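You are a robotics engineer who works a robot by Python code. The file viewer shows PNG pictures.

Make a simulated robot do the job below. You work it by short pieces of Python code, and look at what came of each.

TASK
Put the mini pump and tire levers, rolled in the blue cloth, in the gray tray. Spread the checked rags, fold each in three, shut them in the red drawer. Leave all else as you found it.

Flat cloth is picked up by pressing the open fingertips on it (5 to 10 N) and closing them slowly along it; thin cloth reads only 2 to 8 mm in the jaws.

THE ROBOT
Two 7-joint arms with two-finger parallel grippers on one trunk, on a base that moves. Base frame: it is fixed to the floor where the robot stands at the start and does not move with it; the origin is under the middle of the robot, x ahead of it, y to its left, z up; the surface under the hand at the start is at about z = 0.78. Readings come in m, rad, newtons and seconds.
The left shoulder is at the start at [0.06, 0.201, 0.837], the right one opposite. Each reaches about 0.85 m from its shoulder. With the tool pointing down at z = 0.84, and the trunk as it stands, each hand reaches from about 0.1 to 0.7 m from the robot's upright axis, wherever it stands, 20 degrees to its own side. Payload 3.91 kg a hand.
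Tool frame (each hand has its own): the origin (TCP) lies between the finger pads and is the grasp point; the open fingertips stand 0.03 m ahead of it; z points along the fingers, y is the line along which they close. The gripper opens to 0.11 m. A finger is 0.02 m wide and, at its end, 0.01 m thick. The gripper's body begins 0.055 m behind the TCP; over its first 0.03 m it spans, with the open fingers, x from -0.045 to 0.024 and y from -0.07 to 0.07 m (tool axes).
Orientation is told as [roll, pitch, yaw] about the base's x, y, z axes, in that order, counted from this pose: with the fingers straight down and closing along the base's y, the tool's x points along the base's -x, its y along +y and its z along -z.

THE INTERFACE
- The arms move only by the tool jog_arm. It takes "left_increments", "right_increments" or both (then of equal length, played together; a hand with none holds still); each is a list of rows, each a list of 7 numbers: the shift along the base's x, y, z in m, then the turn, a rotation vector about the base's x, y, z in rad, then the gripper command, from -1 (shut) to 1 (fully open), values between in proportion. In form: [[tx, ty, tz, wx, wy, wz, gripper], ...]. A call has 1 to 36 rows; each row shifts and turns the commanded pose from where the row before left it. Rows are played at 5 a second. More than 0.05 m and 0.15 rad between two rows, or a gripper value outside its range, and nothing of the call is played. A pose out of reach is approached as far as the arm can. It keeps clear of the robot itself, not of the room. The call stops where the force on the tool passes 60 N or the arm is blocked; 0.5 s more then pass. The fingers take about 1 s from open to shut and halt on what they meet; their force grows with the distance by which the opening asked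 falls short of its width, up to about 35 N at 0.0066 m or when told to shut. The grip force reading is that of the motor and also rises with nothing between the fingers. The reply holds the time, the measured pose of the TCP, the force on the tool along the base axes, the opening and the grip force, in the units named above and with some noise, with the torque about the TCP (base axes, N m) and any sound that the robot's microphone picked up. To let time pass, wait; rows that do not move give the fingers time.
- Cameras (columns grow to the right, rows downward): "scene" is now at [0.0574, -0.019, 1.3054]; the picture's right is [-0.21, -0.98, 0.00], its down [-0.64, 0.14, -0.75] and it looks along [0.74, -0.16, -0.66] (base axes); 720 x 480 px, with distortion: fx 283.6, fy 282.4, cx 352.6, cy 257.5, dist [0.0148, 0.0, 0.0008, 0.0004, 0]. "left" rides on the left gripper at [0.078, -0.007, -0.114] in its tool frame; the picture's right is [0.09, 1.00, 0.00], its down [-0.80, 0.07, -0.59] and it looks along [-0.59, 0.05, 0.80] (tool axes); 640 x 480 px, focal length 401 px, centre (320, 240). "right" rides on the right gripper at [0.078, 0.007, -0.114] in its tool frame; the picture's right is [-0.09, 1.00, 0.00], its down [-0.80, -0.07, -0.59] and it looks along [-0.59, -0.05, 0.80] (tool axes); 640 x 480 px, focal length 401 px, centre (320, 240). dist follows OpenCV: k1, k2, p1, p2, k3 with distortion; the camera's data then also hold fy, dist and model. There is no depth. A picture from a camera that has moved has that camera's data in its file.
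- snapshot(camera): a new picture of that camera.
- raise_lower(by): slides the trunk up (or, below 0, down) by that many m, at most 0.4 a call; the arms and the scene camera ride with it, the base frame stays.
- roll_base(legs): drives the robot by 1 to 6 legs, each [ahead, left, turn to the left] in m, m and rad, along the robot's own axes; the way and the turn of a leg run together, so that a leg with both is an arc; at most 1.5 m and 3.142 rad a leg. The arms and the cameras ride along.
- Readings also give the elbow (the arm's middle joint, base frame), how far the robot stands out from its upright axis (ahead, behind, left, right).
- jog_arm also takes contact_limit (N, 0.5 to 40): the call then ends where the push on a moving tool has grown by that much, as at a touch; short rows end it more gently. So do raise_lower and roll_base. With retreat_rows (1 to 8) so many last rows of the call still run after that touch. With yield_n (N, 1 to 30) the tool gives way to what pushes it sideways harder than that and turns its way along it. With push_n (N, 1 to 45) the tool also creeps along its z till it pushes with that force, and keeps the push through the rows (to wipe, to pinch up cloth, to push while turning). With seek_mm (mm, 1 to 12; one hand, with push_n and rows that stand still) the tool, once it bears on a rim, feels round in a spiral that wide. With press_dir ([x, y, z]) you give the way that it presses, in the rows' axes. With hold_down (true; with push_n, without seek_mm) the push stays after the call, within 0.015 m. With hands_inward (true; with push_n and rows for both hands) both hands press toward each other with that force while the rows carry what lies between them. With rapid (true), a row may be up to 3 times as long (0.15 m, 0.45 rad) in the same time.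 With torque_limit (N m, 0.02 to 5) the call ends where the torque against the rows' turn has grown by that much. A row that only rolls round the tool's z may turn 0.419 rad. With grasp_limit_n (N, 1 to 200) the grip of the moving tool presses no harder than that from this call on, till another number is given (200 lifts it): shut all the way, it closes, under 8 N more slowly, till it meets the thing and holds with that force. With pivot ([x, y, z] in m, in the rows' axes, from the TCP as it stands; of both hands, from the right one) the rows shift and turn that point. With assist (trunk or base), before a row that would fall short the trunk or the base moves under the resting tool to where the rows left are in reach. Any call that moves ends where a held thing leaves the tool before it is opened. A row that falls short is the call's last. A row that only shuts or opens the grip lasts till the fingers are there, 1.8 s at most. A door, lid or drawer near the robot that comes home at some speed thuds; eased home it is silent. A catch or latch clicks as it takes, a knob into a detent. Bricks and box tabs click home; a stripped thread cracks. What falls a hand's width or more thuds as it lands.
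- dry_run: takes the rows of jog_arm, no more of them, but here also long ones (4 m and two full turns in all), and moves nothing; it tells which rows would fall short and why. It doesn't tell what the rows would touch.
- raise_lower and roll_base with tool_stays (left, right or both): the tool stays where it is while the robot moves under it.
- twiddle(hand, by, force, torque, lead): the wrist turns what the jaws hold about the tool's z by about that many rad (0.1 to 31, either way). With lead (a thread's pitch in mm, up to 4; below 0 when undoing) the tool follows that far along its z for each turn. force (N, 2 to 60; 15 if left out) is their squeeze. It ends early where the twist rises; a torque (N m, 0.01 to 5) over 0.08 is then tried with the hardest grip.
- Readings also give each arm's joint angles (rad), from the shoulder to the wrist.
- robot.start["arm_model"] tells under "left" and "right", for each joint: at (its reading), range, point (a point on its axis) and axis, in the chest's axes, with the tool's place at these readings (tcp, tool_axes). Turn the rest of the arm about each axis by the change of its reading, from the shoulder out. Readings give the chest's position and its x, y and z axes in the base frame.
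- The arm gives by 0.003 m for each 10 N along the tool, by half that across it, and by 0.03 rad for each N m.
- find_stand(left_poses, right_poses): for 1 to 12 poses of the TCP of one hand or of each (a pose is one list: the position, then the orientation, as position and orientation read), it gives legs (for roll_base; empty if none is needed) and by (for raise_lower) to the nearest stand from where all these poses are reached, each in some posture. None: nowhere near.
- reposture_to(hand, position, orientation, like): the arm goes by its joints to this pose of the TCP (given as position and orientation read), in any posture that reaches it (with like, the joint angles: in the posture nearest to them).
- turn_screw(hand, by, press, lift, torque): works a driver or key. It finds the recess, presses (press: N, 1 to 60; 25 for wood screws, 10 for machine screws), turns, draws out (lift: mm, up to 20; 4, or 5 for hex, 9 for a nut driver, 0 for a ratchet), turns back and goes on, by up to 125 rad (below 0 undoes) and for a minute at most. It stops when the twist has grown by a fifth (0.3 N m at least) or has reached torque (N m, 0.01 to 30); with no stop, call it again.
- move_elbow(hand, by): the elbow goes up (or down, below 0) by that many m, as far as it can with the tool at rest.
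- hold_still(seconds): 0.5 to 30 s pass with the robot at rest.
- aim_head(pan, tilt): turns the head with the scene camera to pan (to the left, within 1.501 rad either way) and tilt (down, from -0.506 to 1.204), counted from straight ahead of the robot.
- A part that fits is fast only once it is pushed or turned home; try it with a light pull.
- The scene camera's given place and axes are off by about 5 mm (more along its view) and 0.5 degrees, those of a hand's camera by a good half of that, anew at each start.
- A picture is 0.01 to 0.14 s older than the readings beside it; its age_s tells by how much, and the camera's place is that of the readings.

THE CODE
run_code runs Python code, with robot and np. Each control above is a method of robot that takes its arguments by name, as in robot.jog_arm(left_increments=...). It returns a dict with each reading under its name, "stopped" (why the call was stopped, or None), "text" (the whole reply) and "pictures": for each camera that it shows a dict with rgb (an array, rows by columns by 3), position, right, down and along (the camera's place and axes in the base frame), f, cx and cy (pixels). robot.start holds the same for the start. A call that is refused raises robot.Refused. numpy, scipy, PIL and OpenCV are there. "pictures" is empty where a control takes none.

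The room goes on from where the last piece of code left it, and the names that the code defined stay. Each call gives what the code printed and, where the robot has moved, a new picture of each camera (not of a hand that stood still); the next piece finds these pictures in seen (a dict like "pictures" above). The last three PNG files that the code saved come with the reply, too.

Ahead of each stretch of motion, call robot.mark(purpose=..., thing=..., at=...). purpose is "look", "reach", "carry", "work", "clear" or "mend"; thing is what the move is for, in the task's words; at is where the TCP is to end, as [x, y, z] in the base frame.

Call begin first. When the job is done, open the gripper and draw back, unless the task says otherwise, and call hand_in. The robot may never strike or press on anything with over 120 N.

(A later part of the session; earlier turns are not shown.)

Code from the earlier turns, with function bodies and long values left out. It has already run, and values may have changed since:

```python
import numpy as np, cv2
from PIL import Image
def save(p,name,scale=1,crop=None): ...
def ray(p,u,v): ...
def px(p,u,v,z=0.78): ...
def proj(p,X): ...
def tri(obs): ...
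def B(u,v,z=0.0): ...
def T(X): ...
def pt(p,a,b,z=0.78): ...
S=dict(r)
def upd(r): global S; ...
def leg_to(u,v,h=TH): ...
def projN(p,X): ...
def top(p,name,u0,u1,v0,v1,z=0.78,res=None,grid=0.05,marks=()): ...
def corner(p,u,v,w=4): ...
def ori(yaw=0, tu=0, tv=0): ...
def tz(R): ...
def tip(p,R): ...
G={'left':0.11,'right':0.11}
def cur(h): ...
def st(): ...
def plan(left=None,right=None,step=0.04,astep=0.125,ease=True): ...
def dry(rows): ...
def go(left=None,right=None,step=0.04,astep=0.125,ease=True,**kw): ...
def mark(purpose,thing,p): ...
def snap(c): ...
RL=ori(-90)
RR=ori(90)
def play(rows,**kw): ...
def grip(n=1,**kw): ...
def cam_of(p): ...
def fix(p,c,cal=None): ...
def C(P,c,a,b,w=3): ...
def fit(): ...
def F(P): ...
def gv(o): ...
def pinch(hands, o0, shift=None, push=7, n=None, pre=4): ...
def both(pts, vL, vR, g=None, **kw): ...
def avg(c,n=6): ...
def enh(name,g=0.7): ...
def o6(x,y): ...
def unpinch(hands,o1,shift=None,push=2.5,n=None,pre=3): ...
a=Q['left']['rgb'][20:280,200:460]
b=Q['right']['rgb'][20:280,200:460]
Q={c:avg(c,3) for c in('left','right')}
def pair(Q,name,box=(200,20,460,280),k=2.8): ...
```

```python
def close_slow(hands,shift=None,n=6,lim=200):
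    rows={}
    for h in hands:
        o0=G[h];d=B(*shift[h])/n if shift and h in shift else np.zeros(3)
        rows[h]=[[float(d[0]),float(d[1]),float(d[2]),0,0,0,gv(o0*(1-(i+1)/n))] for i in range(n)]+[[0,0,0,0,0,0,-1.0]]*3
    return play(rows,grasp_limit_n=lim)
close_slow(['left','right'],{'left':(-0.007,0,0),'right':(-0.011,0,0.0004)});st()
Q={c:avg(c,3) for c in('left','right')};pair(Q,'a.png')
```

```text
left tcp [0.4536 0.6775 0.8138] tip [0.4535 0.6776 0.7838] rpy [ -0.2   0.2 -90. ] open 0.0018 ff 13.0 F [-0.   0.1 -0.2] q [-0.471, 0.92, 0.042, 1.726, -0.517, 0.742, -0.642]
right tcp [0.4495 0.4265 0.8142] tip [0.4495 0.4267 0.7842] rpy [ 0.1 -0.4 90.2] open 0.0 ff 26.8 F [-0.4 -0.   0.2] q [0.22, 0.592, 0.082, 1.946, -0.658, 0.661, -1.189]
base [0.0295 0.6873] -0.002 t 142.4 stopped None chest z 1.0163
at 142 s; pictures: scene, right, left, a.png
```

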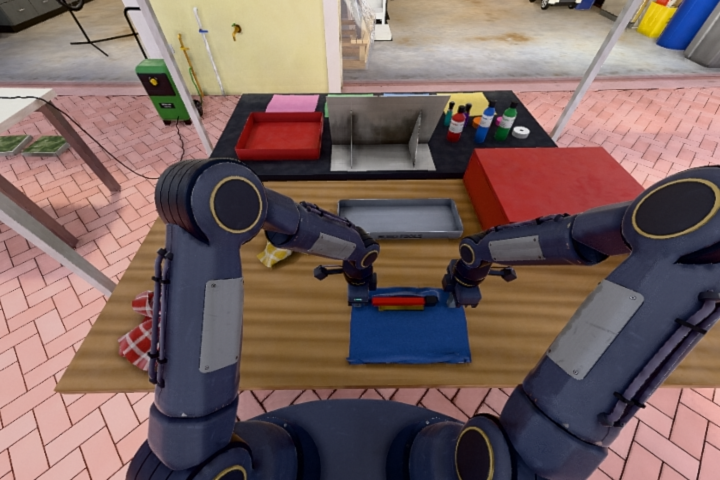

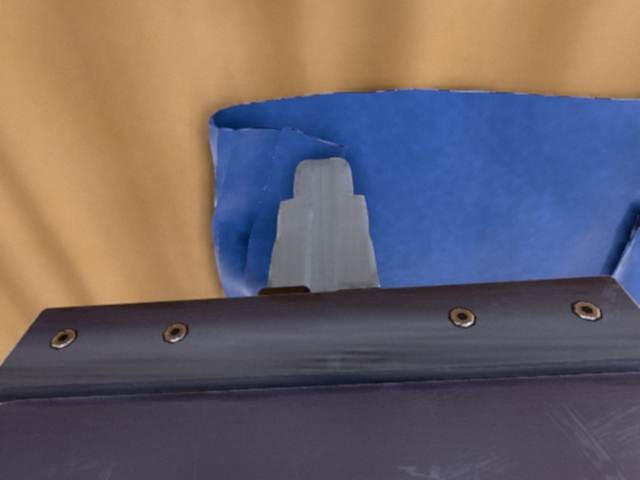

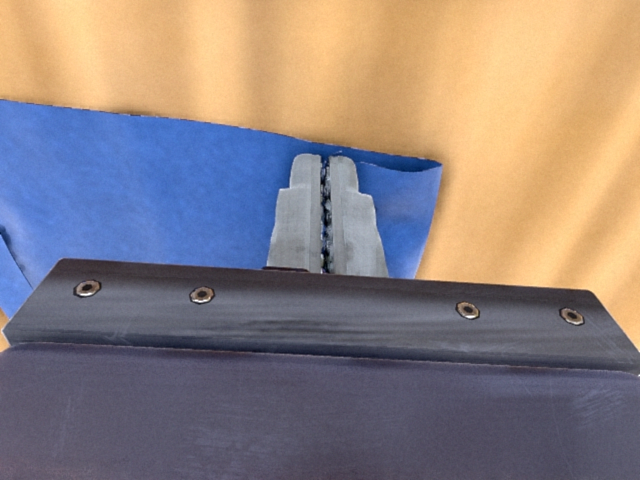

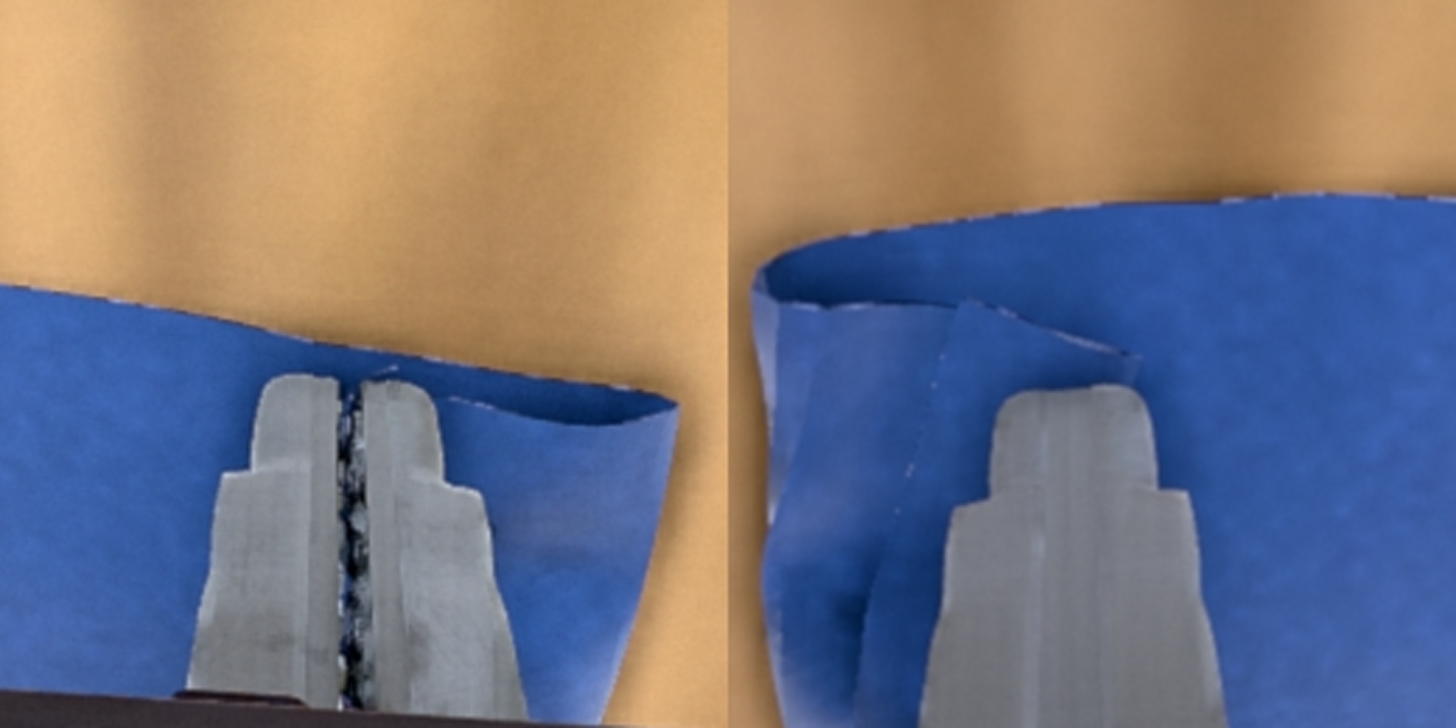

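```python
go(right=[((0.454,0.426,0.817),RR,0.02),((0.456,0.426,0.817),RR,0.036)],step=0.003);grip(right=0.036)
go(right=[((0.456,0.426,0.811),RR)],step=0.0015,ease=False,contact_limit=1.2);st()
Pa=avg('right',3)
close_slow(['right'],{'right':(-0.007,0,0)});st()
Q={'left':Pa,'right':avg('right',3)};pair(Q,'a.png')
```

```text
>> stopped in row 4 (right hand): the force on the tool changed by as much as was asked; the commanded pose now lies on the row's line, as far along as the tool got
left tcp [0.4536 0.6775 0.8137] tip [0.4535 0.6776 0.7837] rpy [ -0.2   0.2 -90. ] open 0.0018 ff 12.5 F [-0.1  0.2  0.1] q [-0.469, 0.92, 0.042, 1.726, -0.517, 0.742, -0.644]
right tcp [0.4555 0.4259 0.8124] tip [0.4555 0.4259 0.7824] rpy [ 0.  0. 90.] open 0.036 ff 0.0 F [-0.7  0.4  1.9] q [0.213, 0.606, 0.077, 1.925, -0.663, 0.667, -1.183]
base [0.0295 0.6873] -0.002 t 145.7 stopped stopped in row 4 (right hand): the force on the tool changed by as much as was asked; the commanded pose now lies on the row's line, as far along as the tool got chest z 1.0163
left tcp [0.4536 0.6776 0.8137] tip [0.4535 0.6777 0.7837] rpy [ -0.2   0.2 -90. ] open 0.0018 ff 13.0 F [-0.1  0.2  0. ] q [-0.469, 0.92, 0.042, 1.726, -0.517, 0.742, -0.644]
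right tcp [0.449  0.4261 0.8139] tip [0.4492 0.4259 0.7839] rpy [-0.4  0.3 90. ] open 0.0035 ff 7.3 F [0.5 0.2 2.9] q [0.206, 0.588, 0.068, 1.955, -0.675, 0.649, -1.166]
base [0.0295 0.6873] -0.002 t 147.5 stopped None chest z 1.0163
at 148 s; pictures: scene, right, a.png
```

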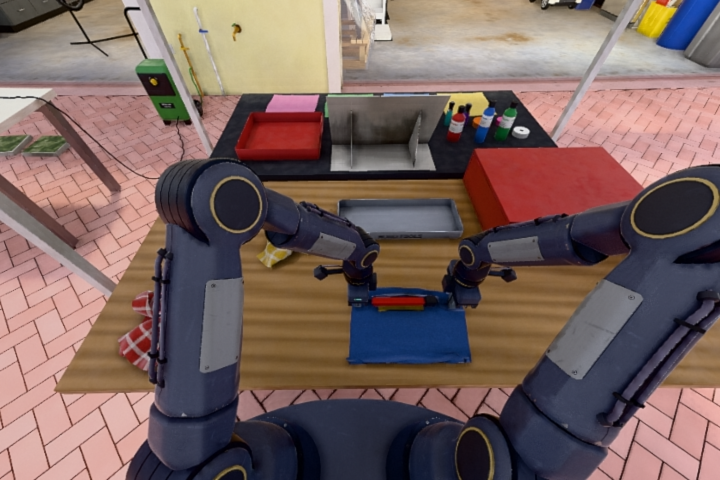

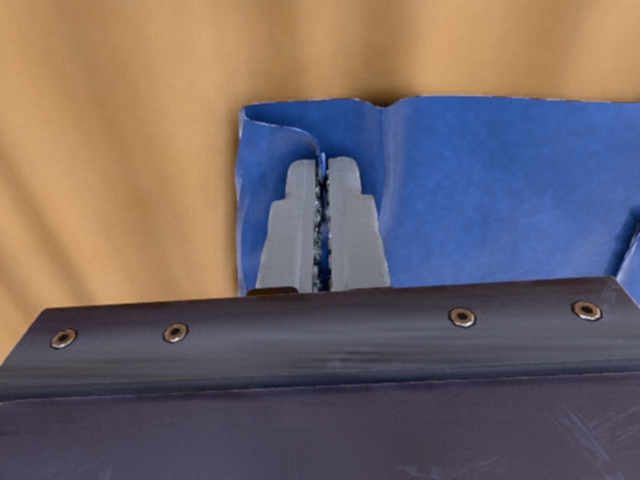

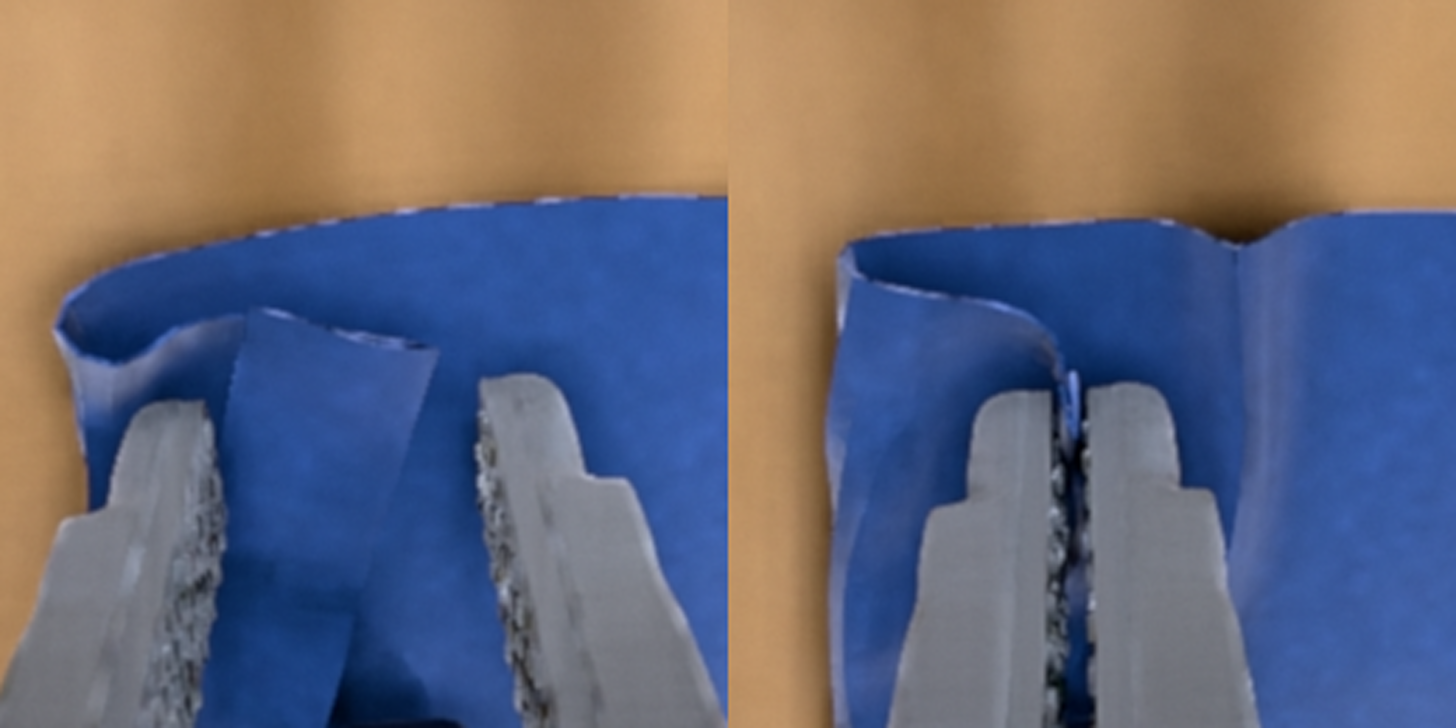

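```python
go([((0.462,0.679,0.835),RL),((0.462,0.681,0.868),RL)],[((0.46,0.424,0.835),RR),((0.46,0.422,0.868),RR)],step=0.012);st()
Q={c:avg(c,3) for c in('left','right','scene')};pair(Q,'a.png')
save(Q['scene'],'b.png',7,(330,250,490,370))
```

```text
left tcp [0.4619 0.6811 0.8679] tip [0.4618 0.6813 0.8379] rpy [ -0.2   0.2 -90. ] open 0.0018 ff 12.8 F [ 0.2 -0.   0.1] q [-0.464, 0.813, 0.082, 1.689, -0.475, 0.885, -0.695]
right tcp [0.4597 0.4216 0.8671] tip [0.4595 0.4217 0.8371] rpy [ 0.3 -0.2 90. ] open 0.0028 ff 5.9 F [-0.5 -0.1  0.3] q [0.223, 0.487, 0.14, 1.887, -0.572, 0.826, -1.267]
base [0.0295 0.6873] -0.002 t 149.1 stopped None chest z 1.0163
at 149 s; pictures: scene, right, left, a.png, b.png
```

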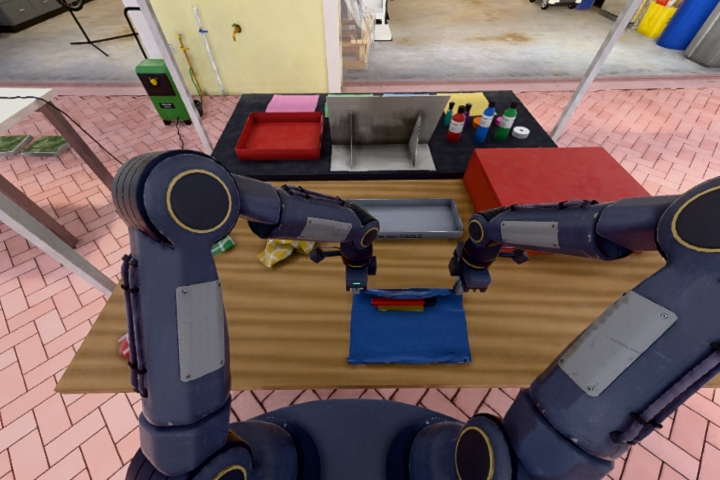

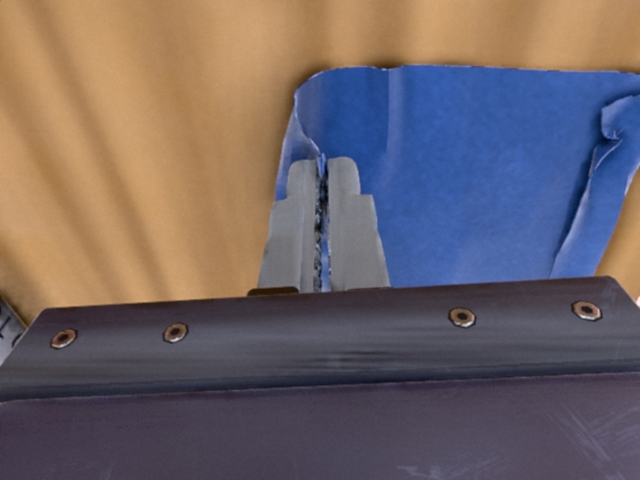

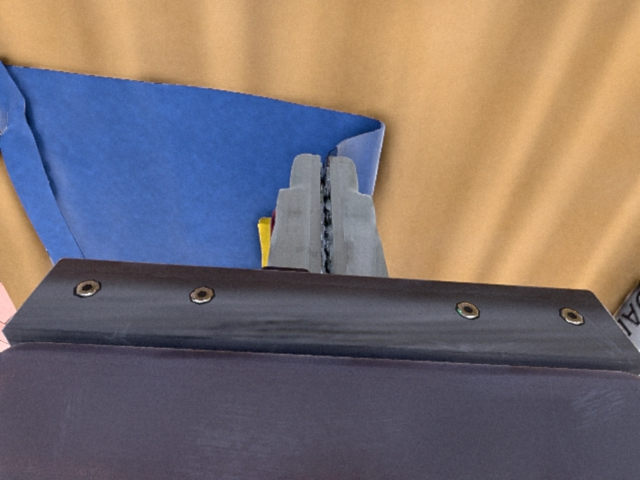

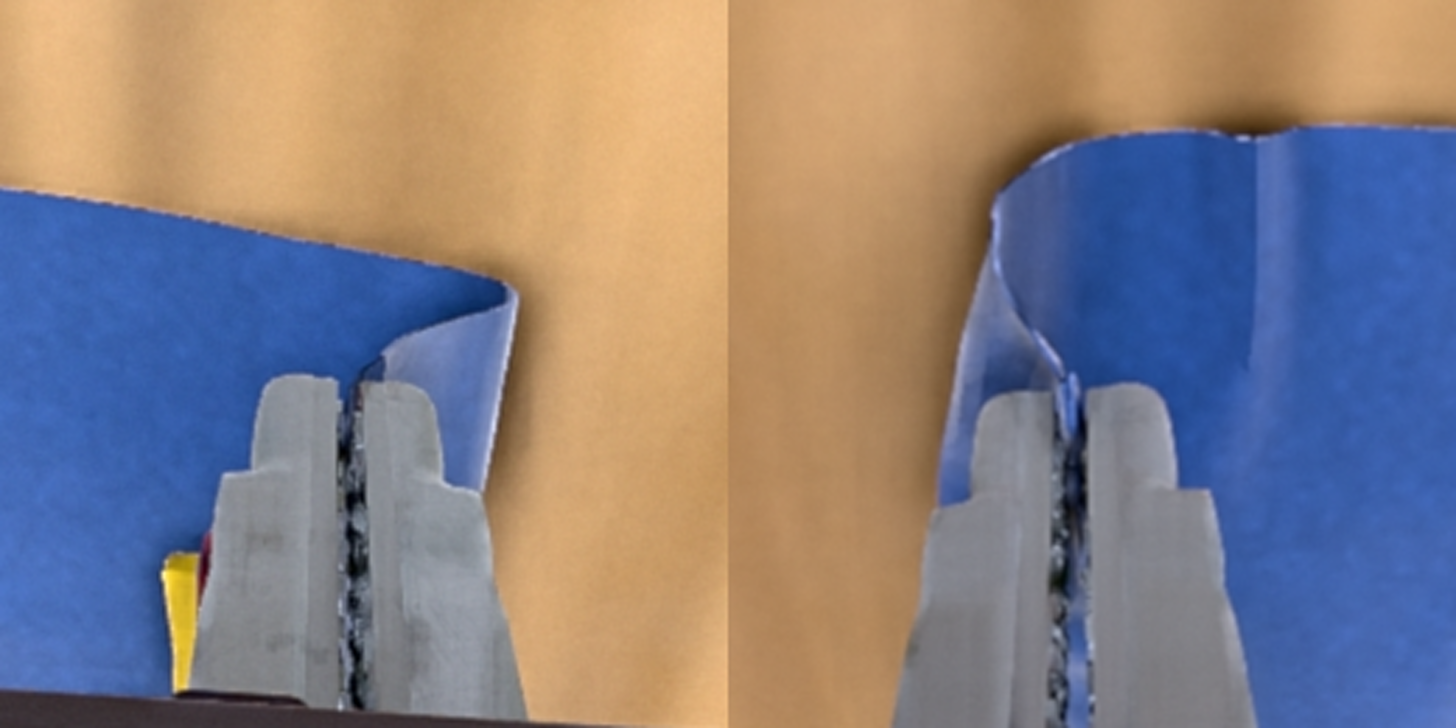

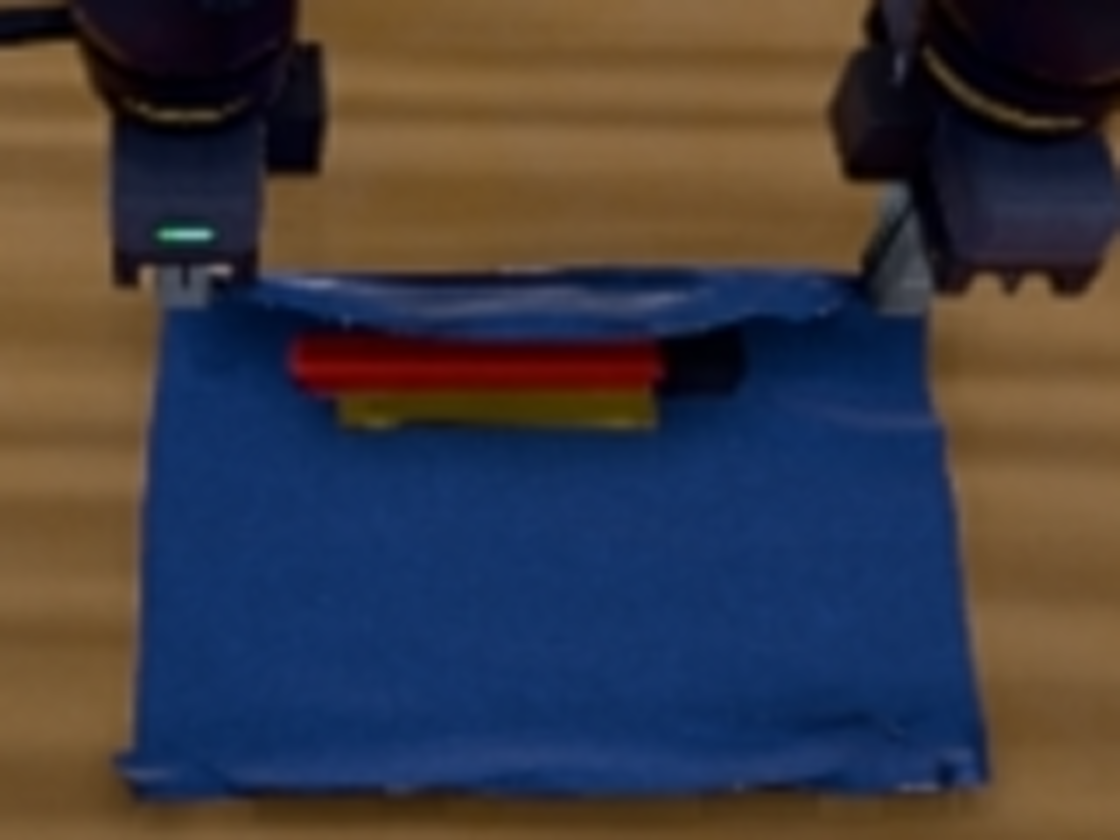

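```python
mark("work","blue cloth, first flap over the tools",(0.41,0.681,0.825))
go([((0.448,0.682,0.876),RL),((0.418,0.682,0.856),RL),((0.405,0.68,0.826),RL)],[((0.447,0.421,0.872),RR),((0.421,0.421,0.853),RR),((0.41,0.423,0.826),RR)],step=0.012);st()
Pa={c:avg(c,3) for c in('left','right','scene')}
mark("reach","blue cloth's near edge",(0.305,0.675,0.84))
grip(left=0.018,right=0.018)
go([((0.392,0.68,0.828),RL,0.02),((0.36,0.678,0.855),RL,0.03),((0.308,0.672,0.845),RL,0.036)],[((0.397,0.423,0.828),RR,0.02),((0.36,0.43,0.855),RR,0.03),((0.308,0.445,0.845),RR,0.036)],step=0.02);st()
Q={c:avg(c,3) for c in('left','right','scene')};pair(Pa,'a.png');pair(Q,'c.png')
save(Q['scene'],'b.png',7,(330,260,490,380))
```

```text
left tcp [0.4048 0.6801 0.8265] tip [0.4049 0.68   0.7965] rpy [  0.2  -0.3 -90. ] open 0.0018 ff 12.9 F [ 0.2 -0.3 -0.3] q [-0.536, 0.826, 0.04, 1.901, -0.532, 0.672, -0.545]
right tcp [0.4103 0.4233 0.8256] tip [0.4103 0.4232 0.7956] rpy [-0.1  0.2 90. ] open 0.0028 ff 5.9 F [-0.4  0.1  0.3] q [0.22, 0.489, 0.066, 2.087, -0.691, 0.62, -1.155]
base [0.0295 0.6873] -0.002 t 151.4 stopped None chest z 1.0163
left tcp [0.3079 0.6728 0.8446] tip [0.308  0.6727 0.8146] rpy [  0.3  -0.2 -90. ] open 0.035 ff 0.0 F [-0.2 -0.1  0.1] q [-0.731, 0.707, 0.051, 2.152, -0.524, 0.592, -0.316]
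right tcp [0.3081 0.4454 0.8448] tip [0.3082 0.4453 0.8148] rpy [-0.1  0.1 90. ] open 0.0357 ff 0.1 F [-0.5 -0.   0.3] q [0.168, 0.257, 0.051, 2.435, -0.768, 0.534, -1.005]
base [0.0295 0.6873] -0.002 t 154.1 stopped None chest z 1.0163
at 154 s; pictures: scene, right, left, a.png, c.png, b.png
```

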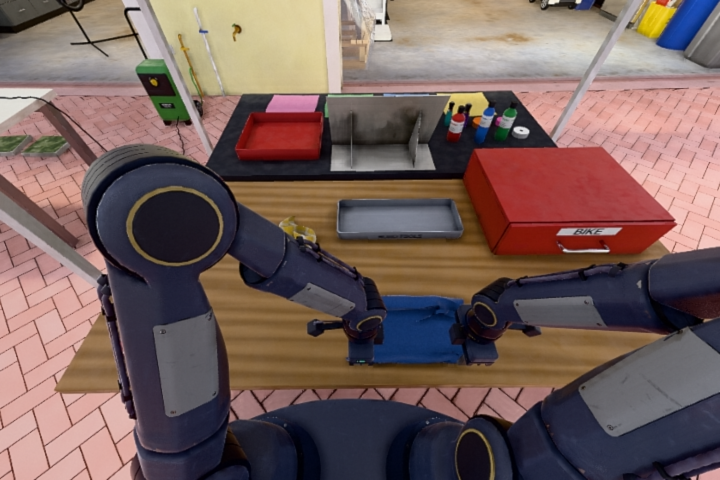

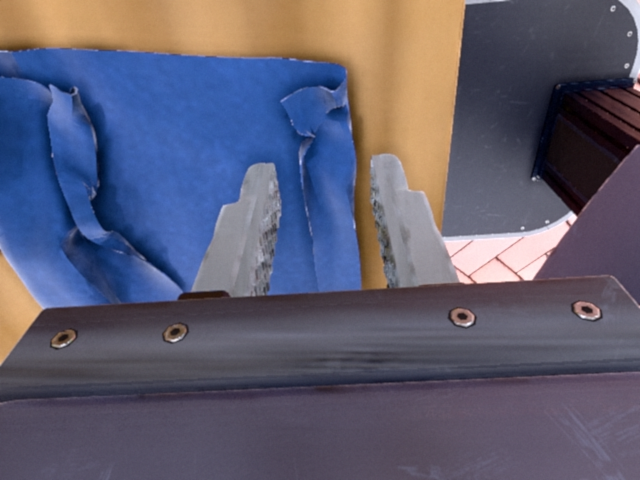

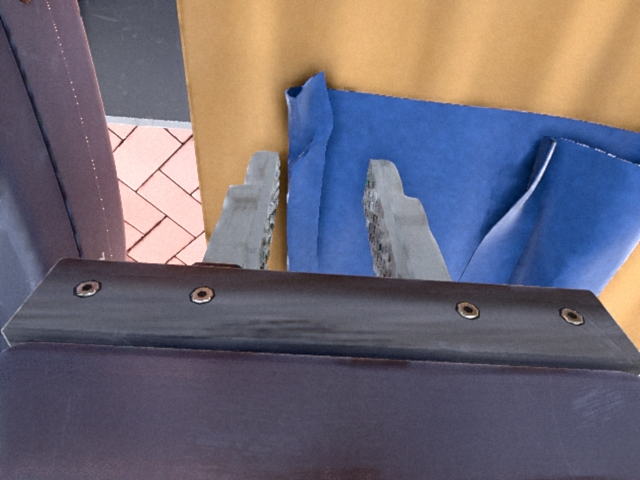

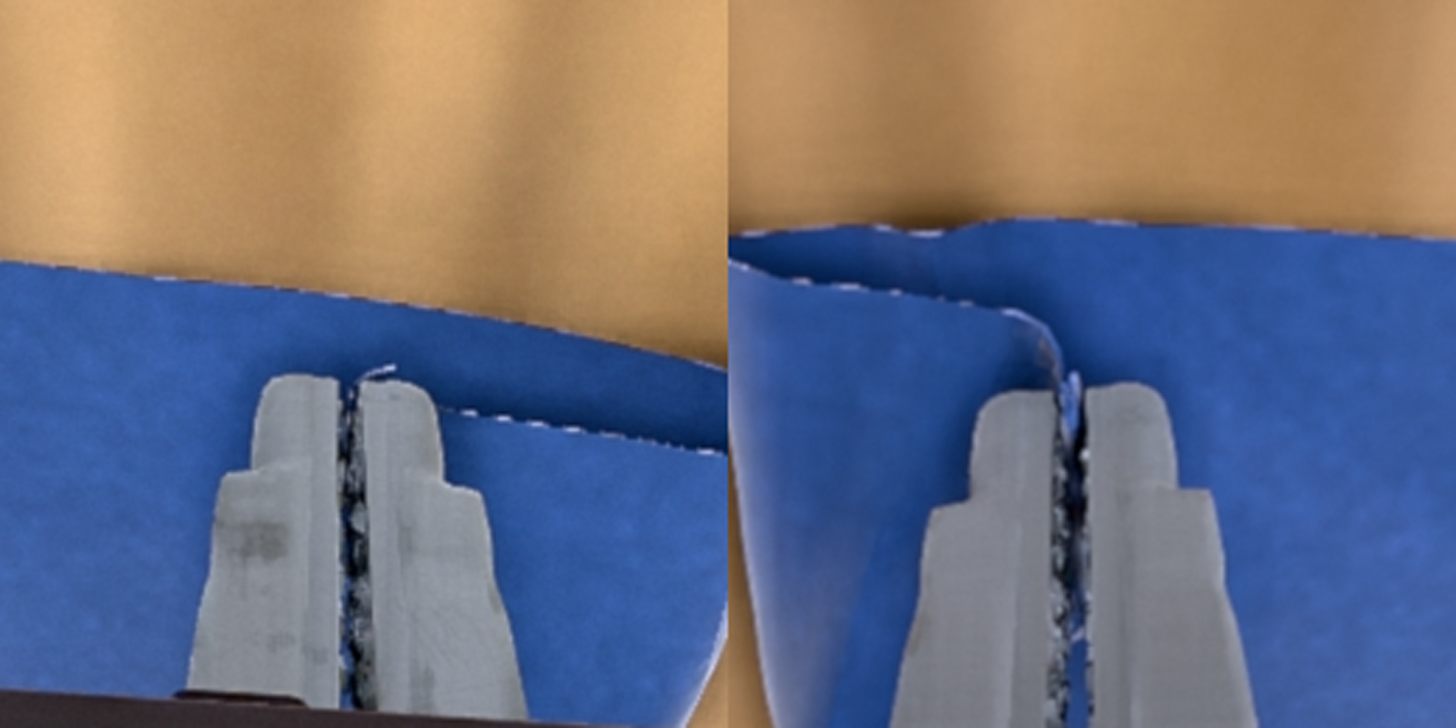

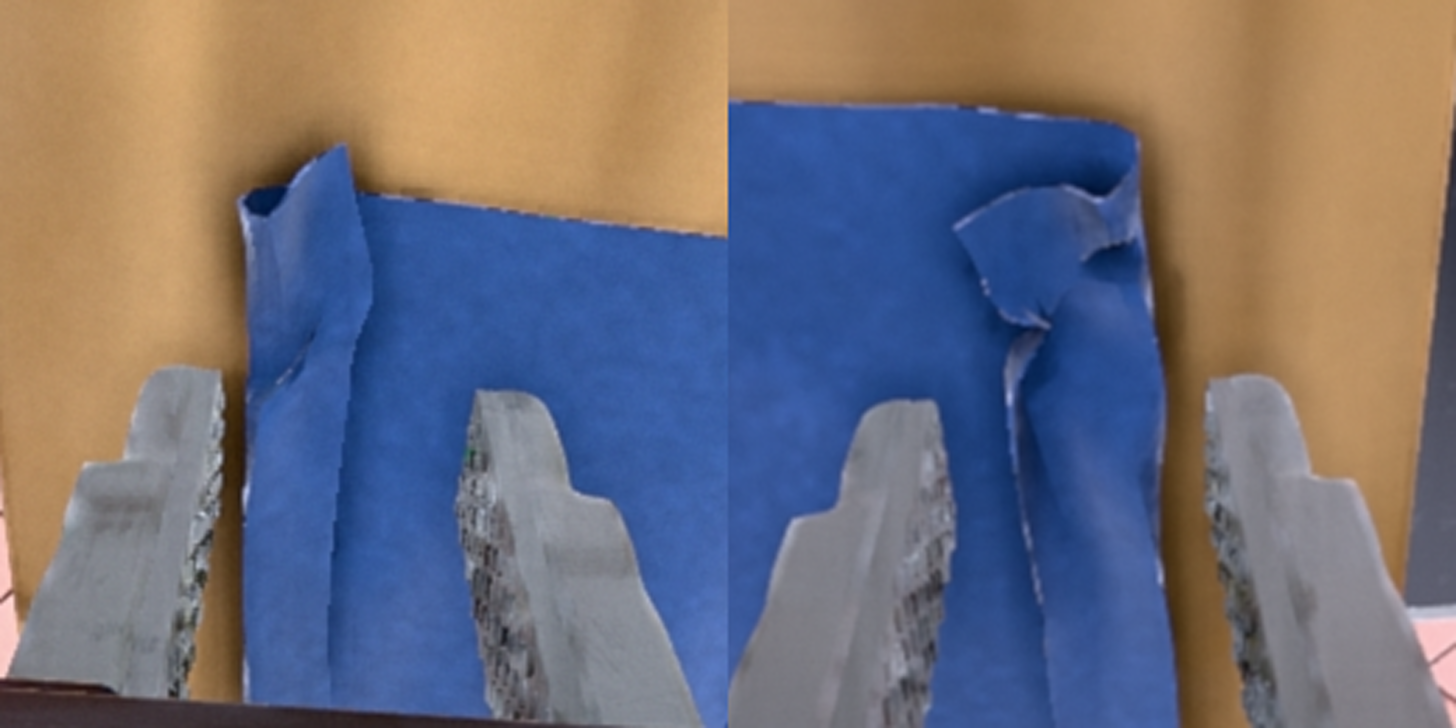

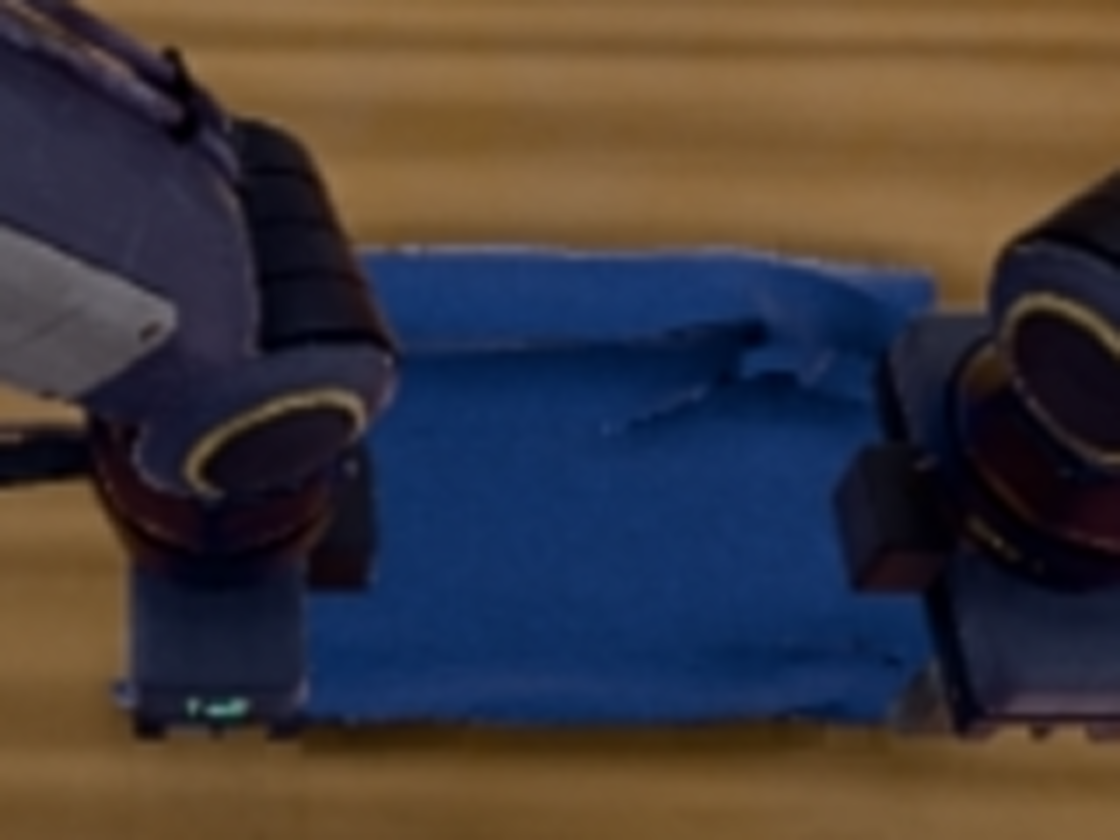

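```python
print([pt(Q['left'],x,y,0.786) for x,y in((288,180),(322,180))],[pt(Q['right'],x,y,0.786) for x,y in((356,190),(302,190))])
go([((0.302,0.665,0.8124),RL,0.036)],[((0.304,0.462,0.8124),RR,0.036)],step=0.012);st()
mark("work","blue cloth's near edge",(0.292,0.665,0.812))
close_slow(['left','right'],{'left':(-0.009,0,0),'right':(-0.010,0,0)});st()
Q={c:avg(c,3) for c in('left','right')};pair(Q,'a.png')
```

```text
[array([0.2943, 0.6555, 0.786 ]), array([0.3109, 0.6569, 0.786 ])] [array([0.2919, 0.4672, 0.786 ]), array([0.3182, 0.4649, 0.786 ])]
left tcp [0.3026 0.6644 0.8128] tip [0.3024 0.6644 0.7828] rpy [ -0.4  -0.1 -89.9] open 0.035 ff 0.0 F [ 0.3 -0.   0.3] q [-0.759, 0.815, 0.017, 2.143, -0.555, 0.499, -0.265]
right tcp [0.3038 0.4621 0.813 ] tip [0.3039 0.4621 0.783 ] rpy [-0.1  0.  90. ] open 0.0357 ff 0.0 F [-0.5  0.1  0.4] q [0.063, 0.403, -0.044, 2.464, -0.981, 0.403, -0.74]
base [0.0295 0.6873] -0.002 t 155.7 stopped None chest z 1.0163
left tcp [0.2934 0.6638 0.8141] tip [0.2934 0.6638 0.7841] rpy [  0.    0.  -89.9] open 0.0021 ff 34.8 F [ 1.1 -0.1  4.8] q [-0.794, 0.808, 0.01, 2.168, -0.557, 0.485, -0.234]
right tcp [0.2943 0.4616 0.8126] tip [0.2942 0.4617 0.7826] rpy [ 0.1 -0.1 90. ] open 0.0063 ff 8.5 F [0.  0.2 1.3] q [0.058, 0.394, -0.059, 2.492, -1.004, 0.387, -0.721]
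base [0.0295 0.6873] -0.002 t 157.6 stopped None chest z 1.0164
at 158 s; pictures: scene, right, left, a.png
```

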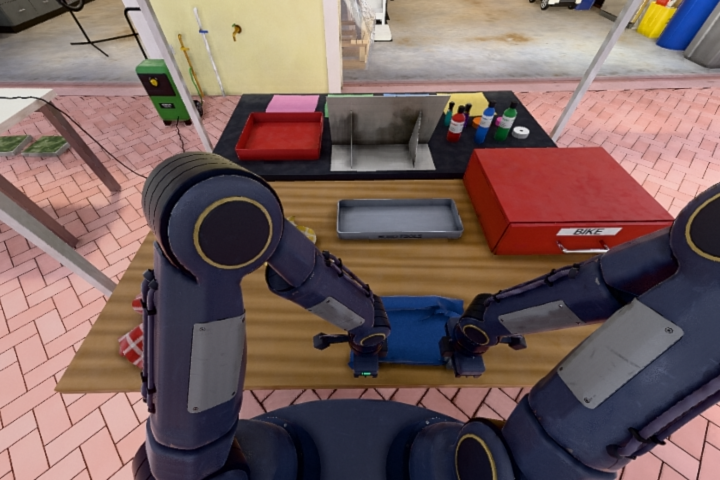

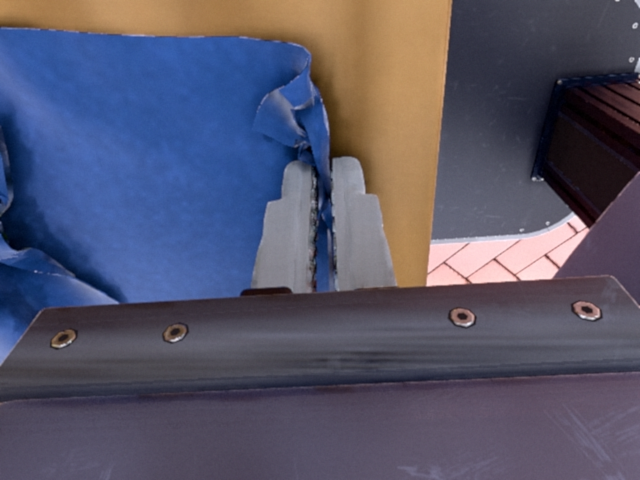

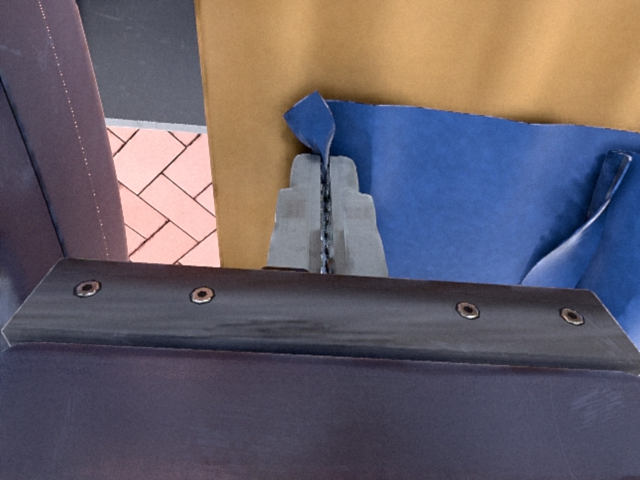

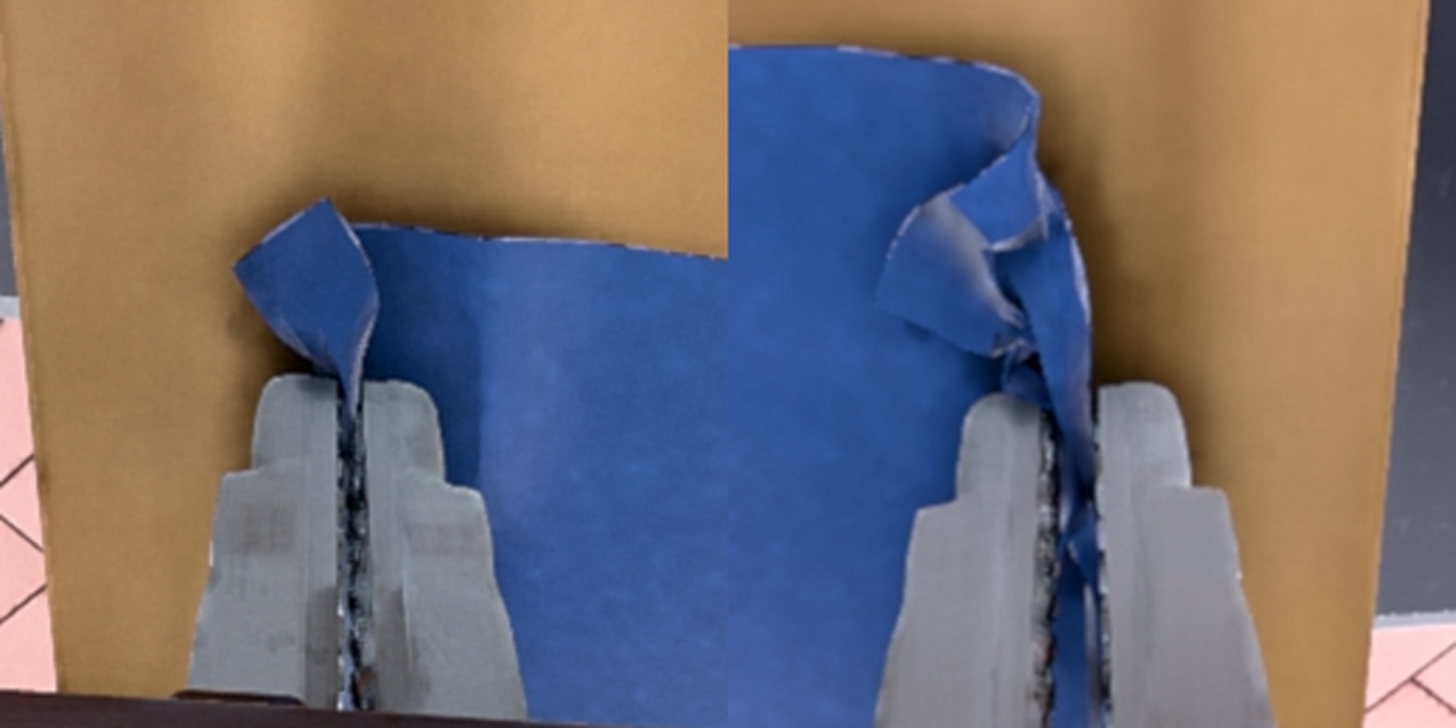

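```python
path=[(0.315,0.83),(0.365,0.885),(0.43,0.905),(0.49,0.885),(0.522,0.838),(0.533,0.793)]
rows=plan([((u,0.665,z+0.03),RL) for u,z in path],[((u,0.46,z+0.03),RR) for u,z in path],step=0.02)
mark("work","blue cloth, wound over the bundle",(0.533,0.665,0.823))
play(rows);st()
Q={c:avg(c,3) for c in('left','right','scene')}
save(Q['scene'],'b.png',7,(330,240,490,340))
```

```text
left tcp [0.5327 0.666  0.8216] tip [0.5327 0.6661 0.7916] rpy [ -0.1   0.1 -89.9] open 0.0018 ff 35.0 F [-0.  -0.3  0.1] q [-0.405, 1.038, 0.072, 1.4, -0.48, 0.922, -0.789]
right tcp [0.5327 0.46   0.8231] tip [0.5326 0.4601 0.7931] rpy [ 0.1 -0.1 90. ] open 0.0021 ff 35.2 F [-0.9  0.2  0.4] q [0.122, 0.75, 0.11, 1.634, -0.586, 0.836, -1.199]
base [0.0295 0.6873] -0.002 t 162.1 stopped None chest z 1.0163
at 162 s; pictures: scene, right, left, b.png
```

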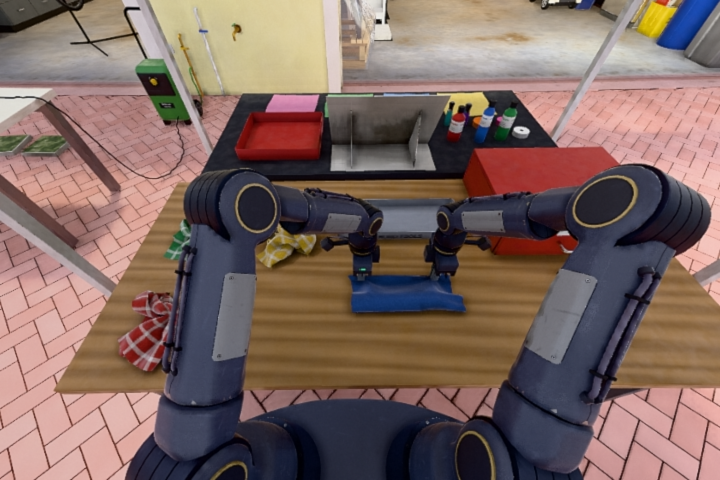

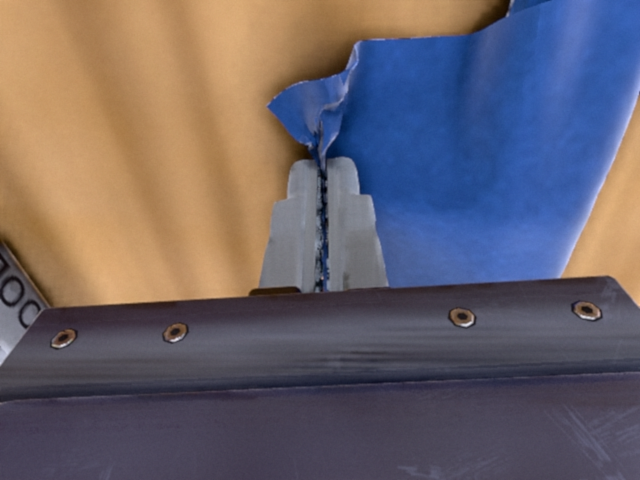

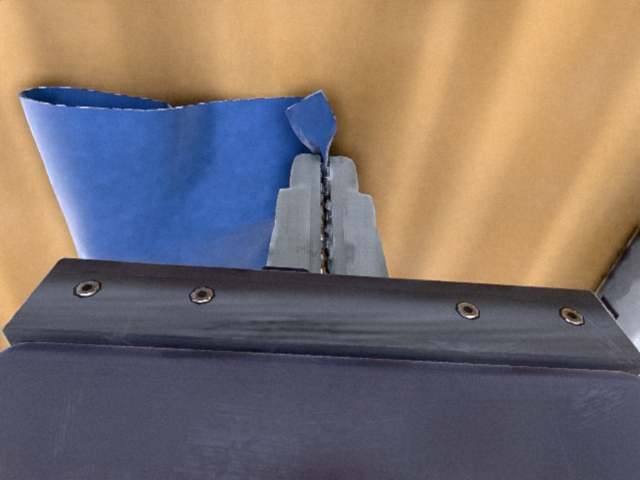

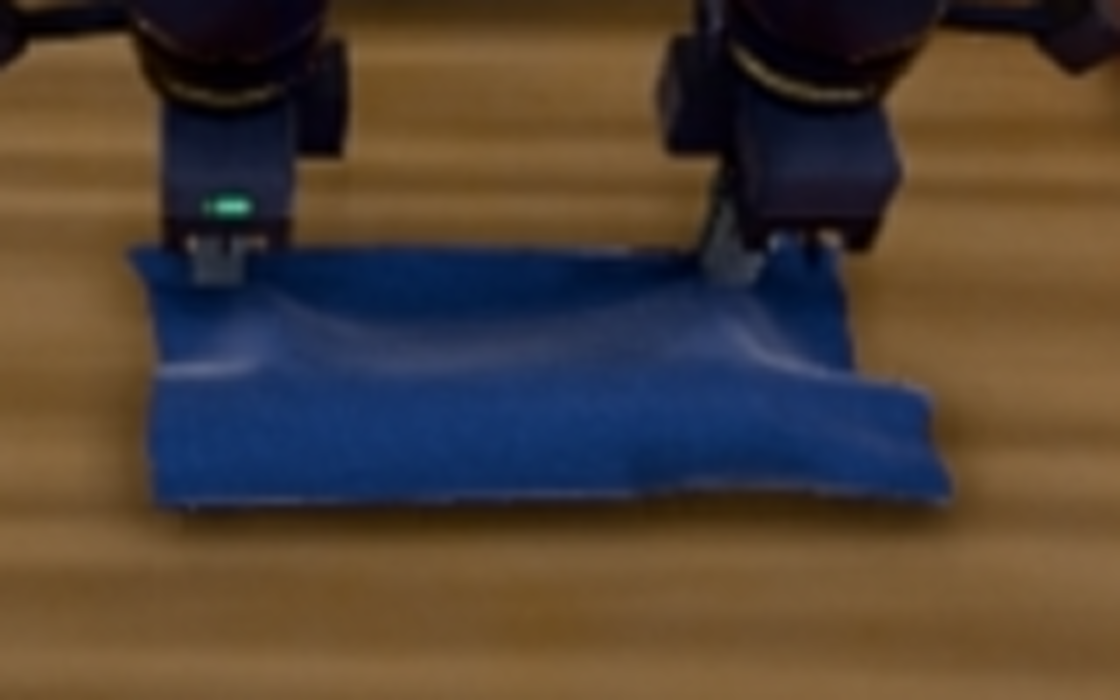

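```python
mark("clear","blue cloth",(0.545,0.665,0.86))
grip(left=0.018,right=0.018)
mark("reach","the roll",(0.452,0.623,0.865))
go([((0.546,0.665,0.826),RL,0.02),((0.535,0.66,0.866),RL,0.03),((0.452,0.623,0.865),RL,0.05)],[((0.546,0.46,0.826),RR,0.02),((0.535,0.462,0.866),RR,0.03),((0.452,0.478,0.865),RR,0.05)],step=[0.012,0.025,0.03]);st()
Q={c:avg(c,4) for c in('left','right','scene')}
top(Q['left'],'a.png',0.39,0.57,0.52,0.72,z=0.80,grid=0.01)
top(Q['right'],'b.png',0.39,0.57,0.38,0.58,z=0.80,grid=0.01)
```

```text
left tcp [0.4511 0.6226 0.8643] tip [0.4511 0.6227 0.8343] rpy [  0.1   0.3 -90.2] open 0.05 ff 0.1 F [ 0.4 -0.2 -0.2] q [-0.574, 0.906, 0.096, 1.599, -0.461, 0.911, -0.599]
right tcp [0.4517 0.4781 0.8648] tip [0.4518 0.478  0.8348] rpy [-0.3  0.3 89.8] open 0.05 ff 0.0 F [-0.3 -0.4  0.2] q [0.056, 0.513, 0.112, 1.946, -0.599, 0.789, -1.079]
base [0.0295 0.6873] -0.002 t 164.8 stopped None chest z 1.0163
at 165 s; pictures: scene, right, left, a.png, b.png
```

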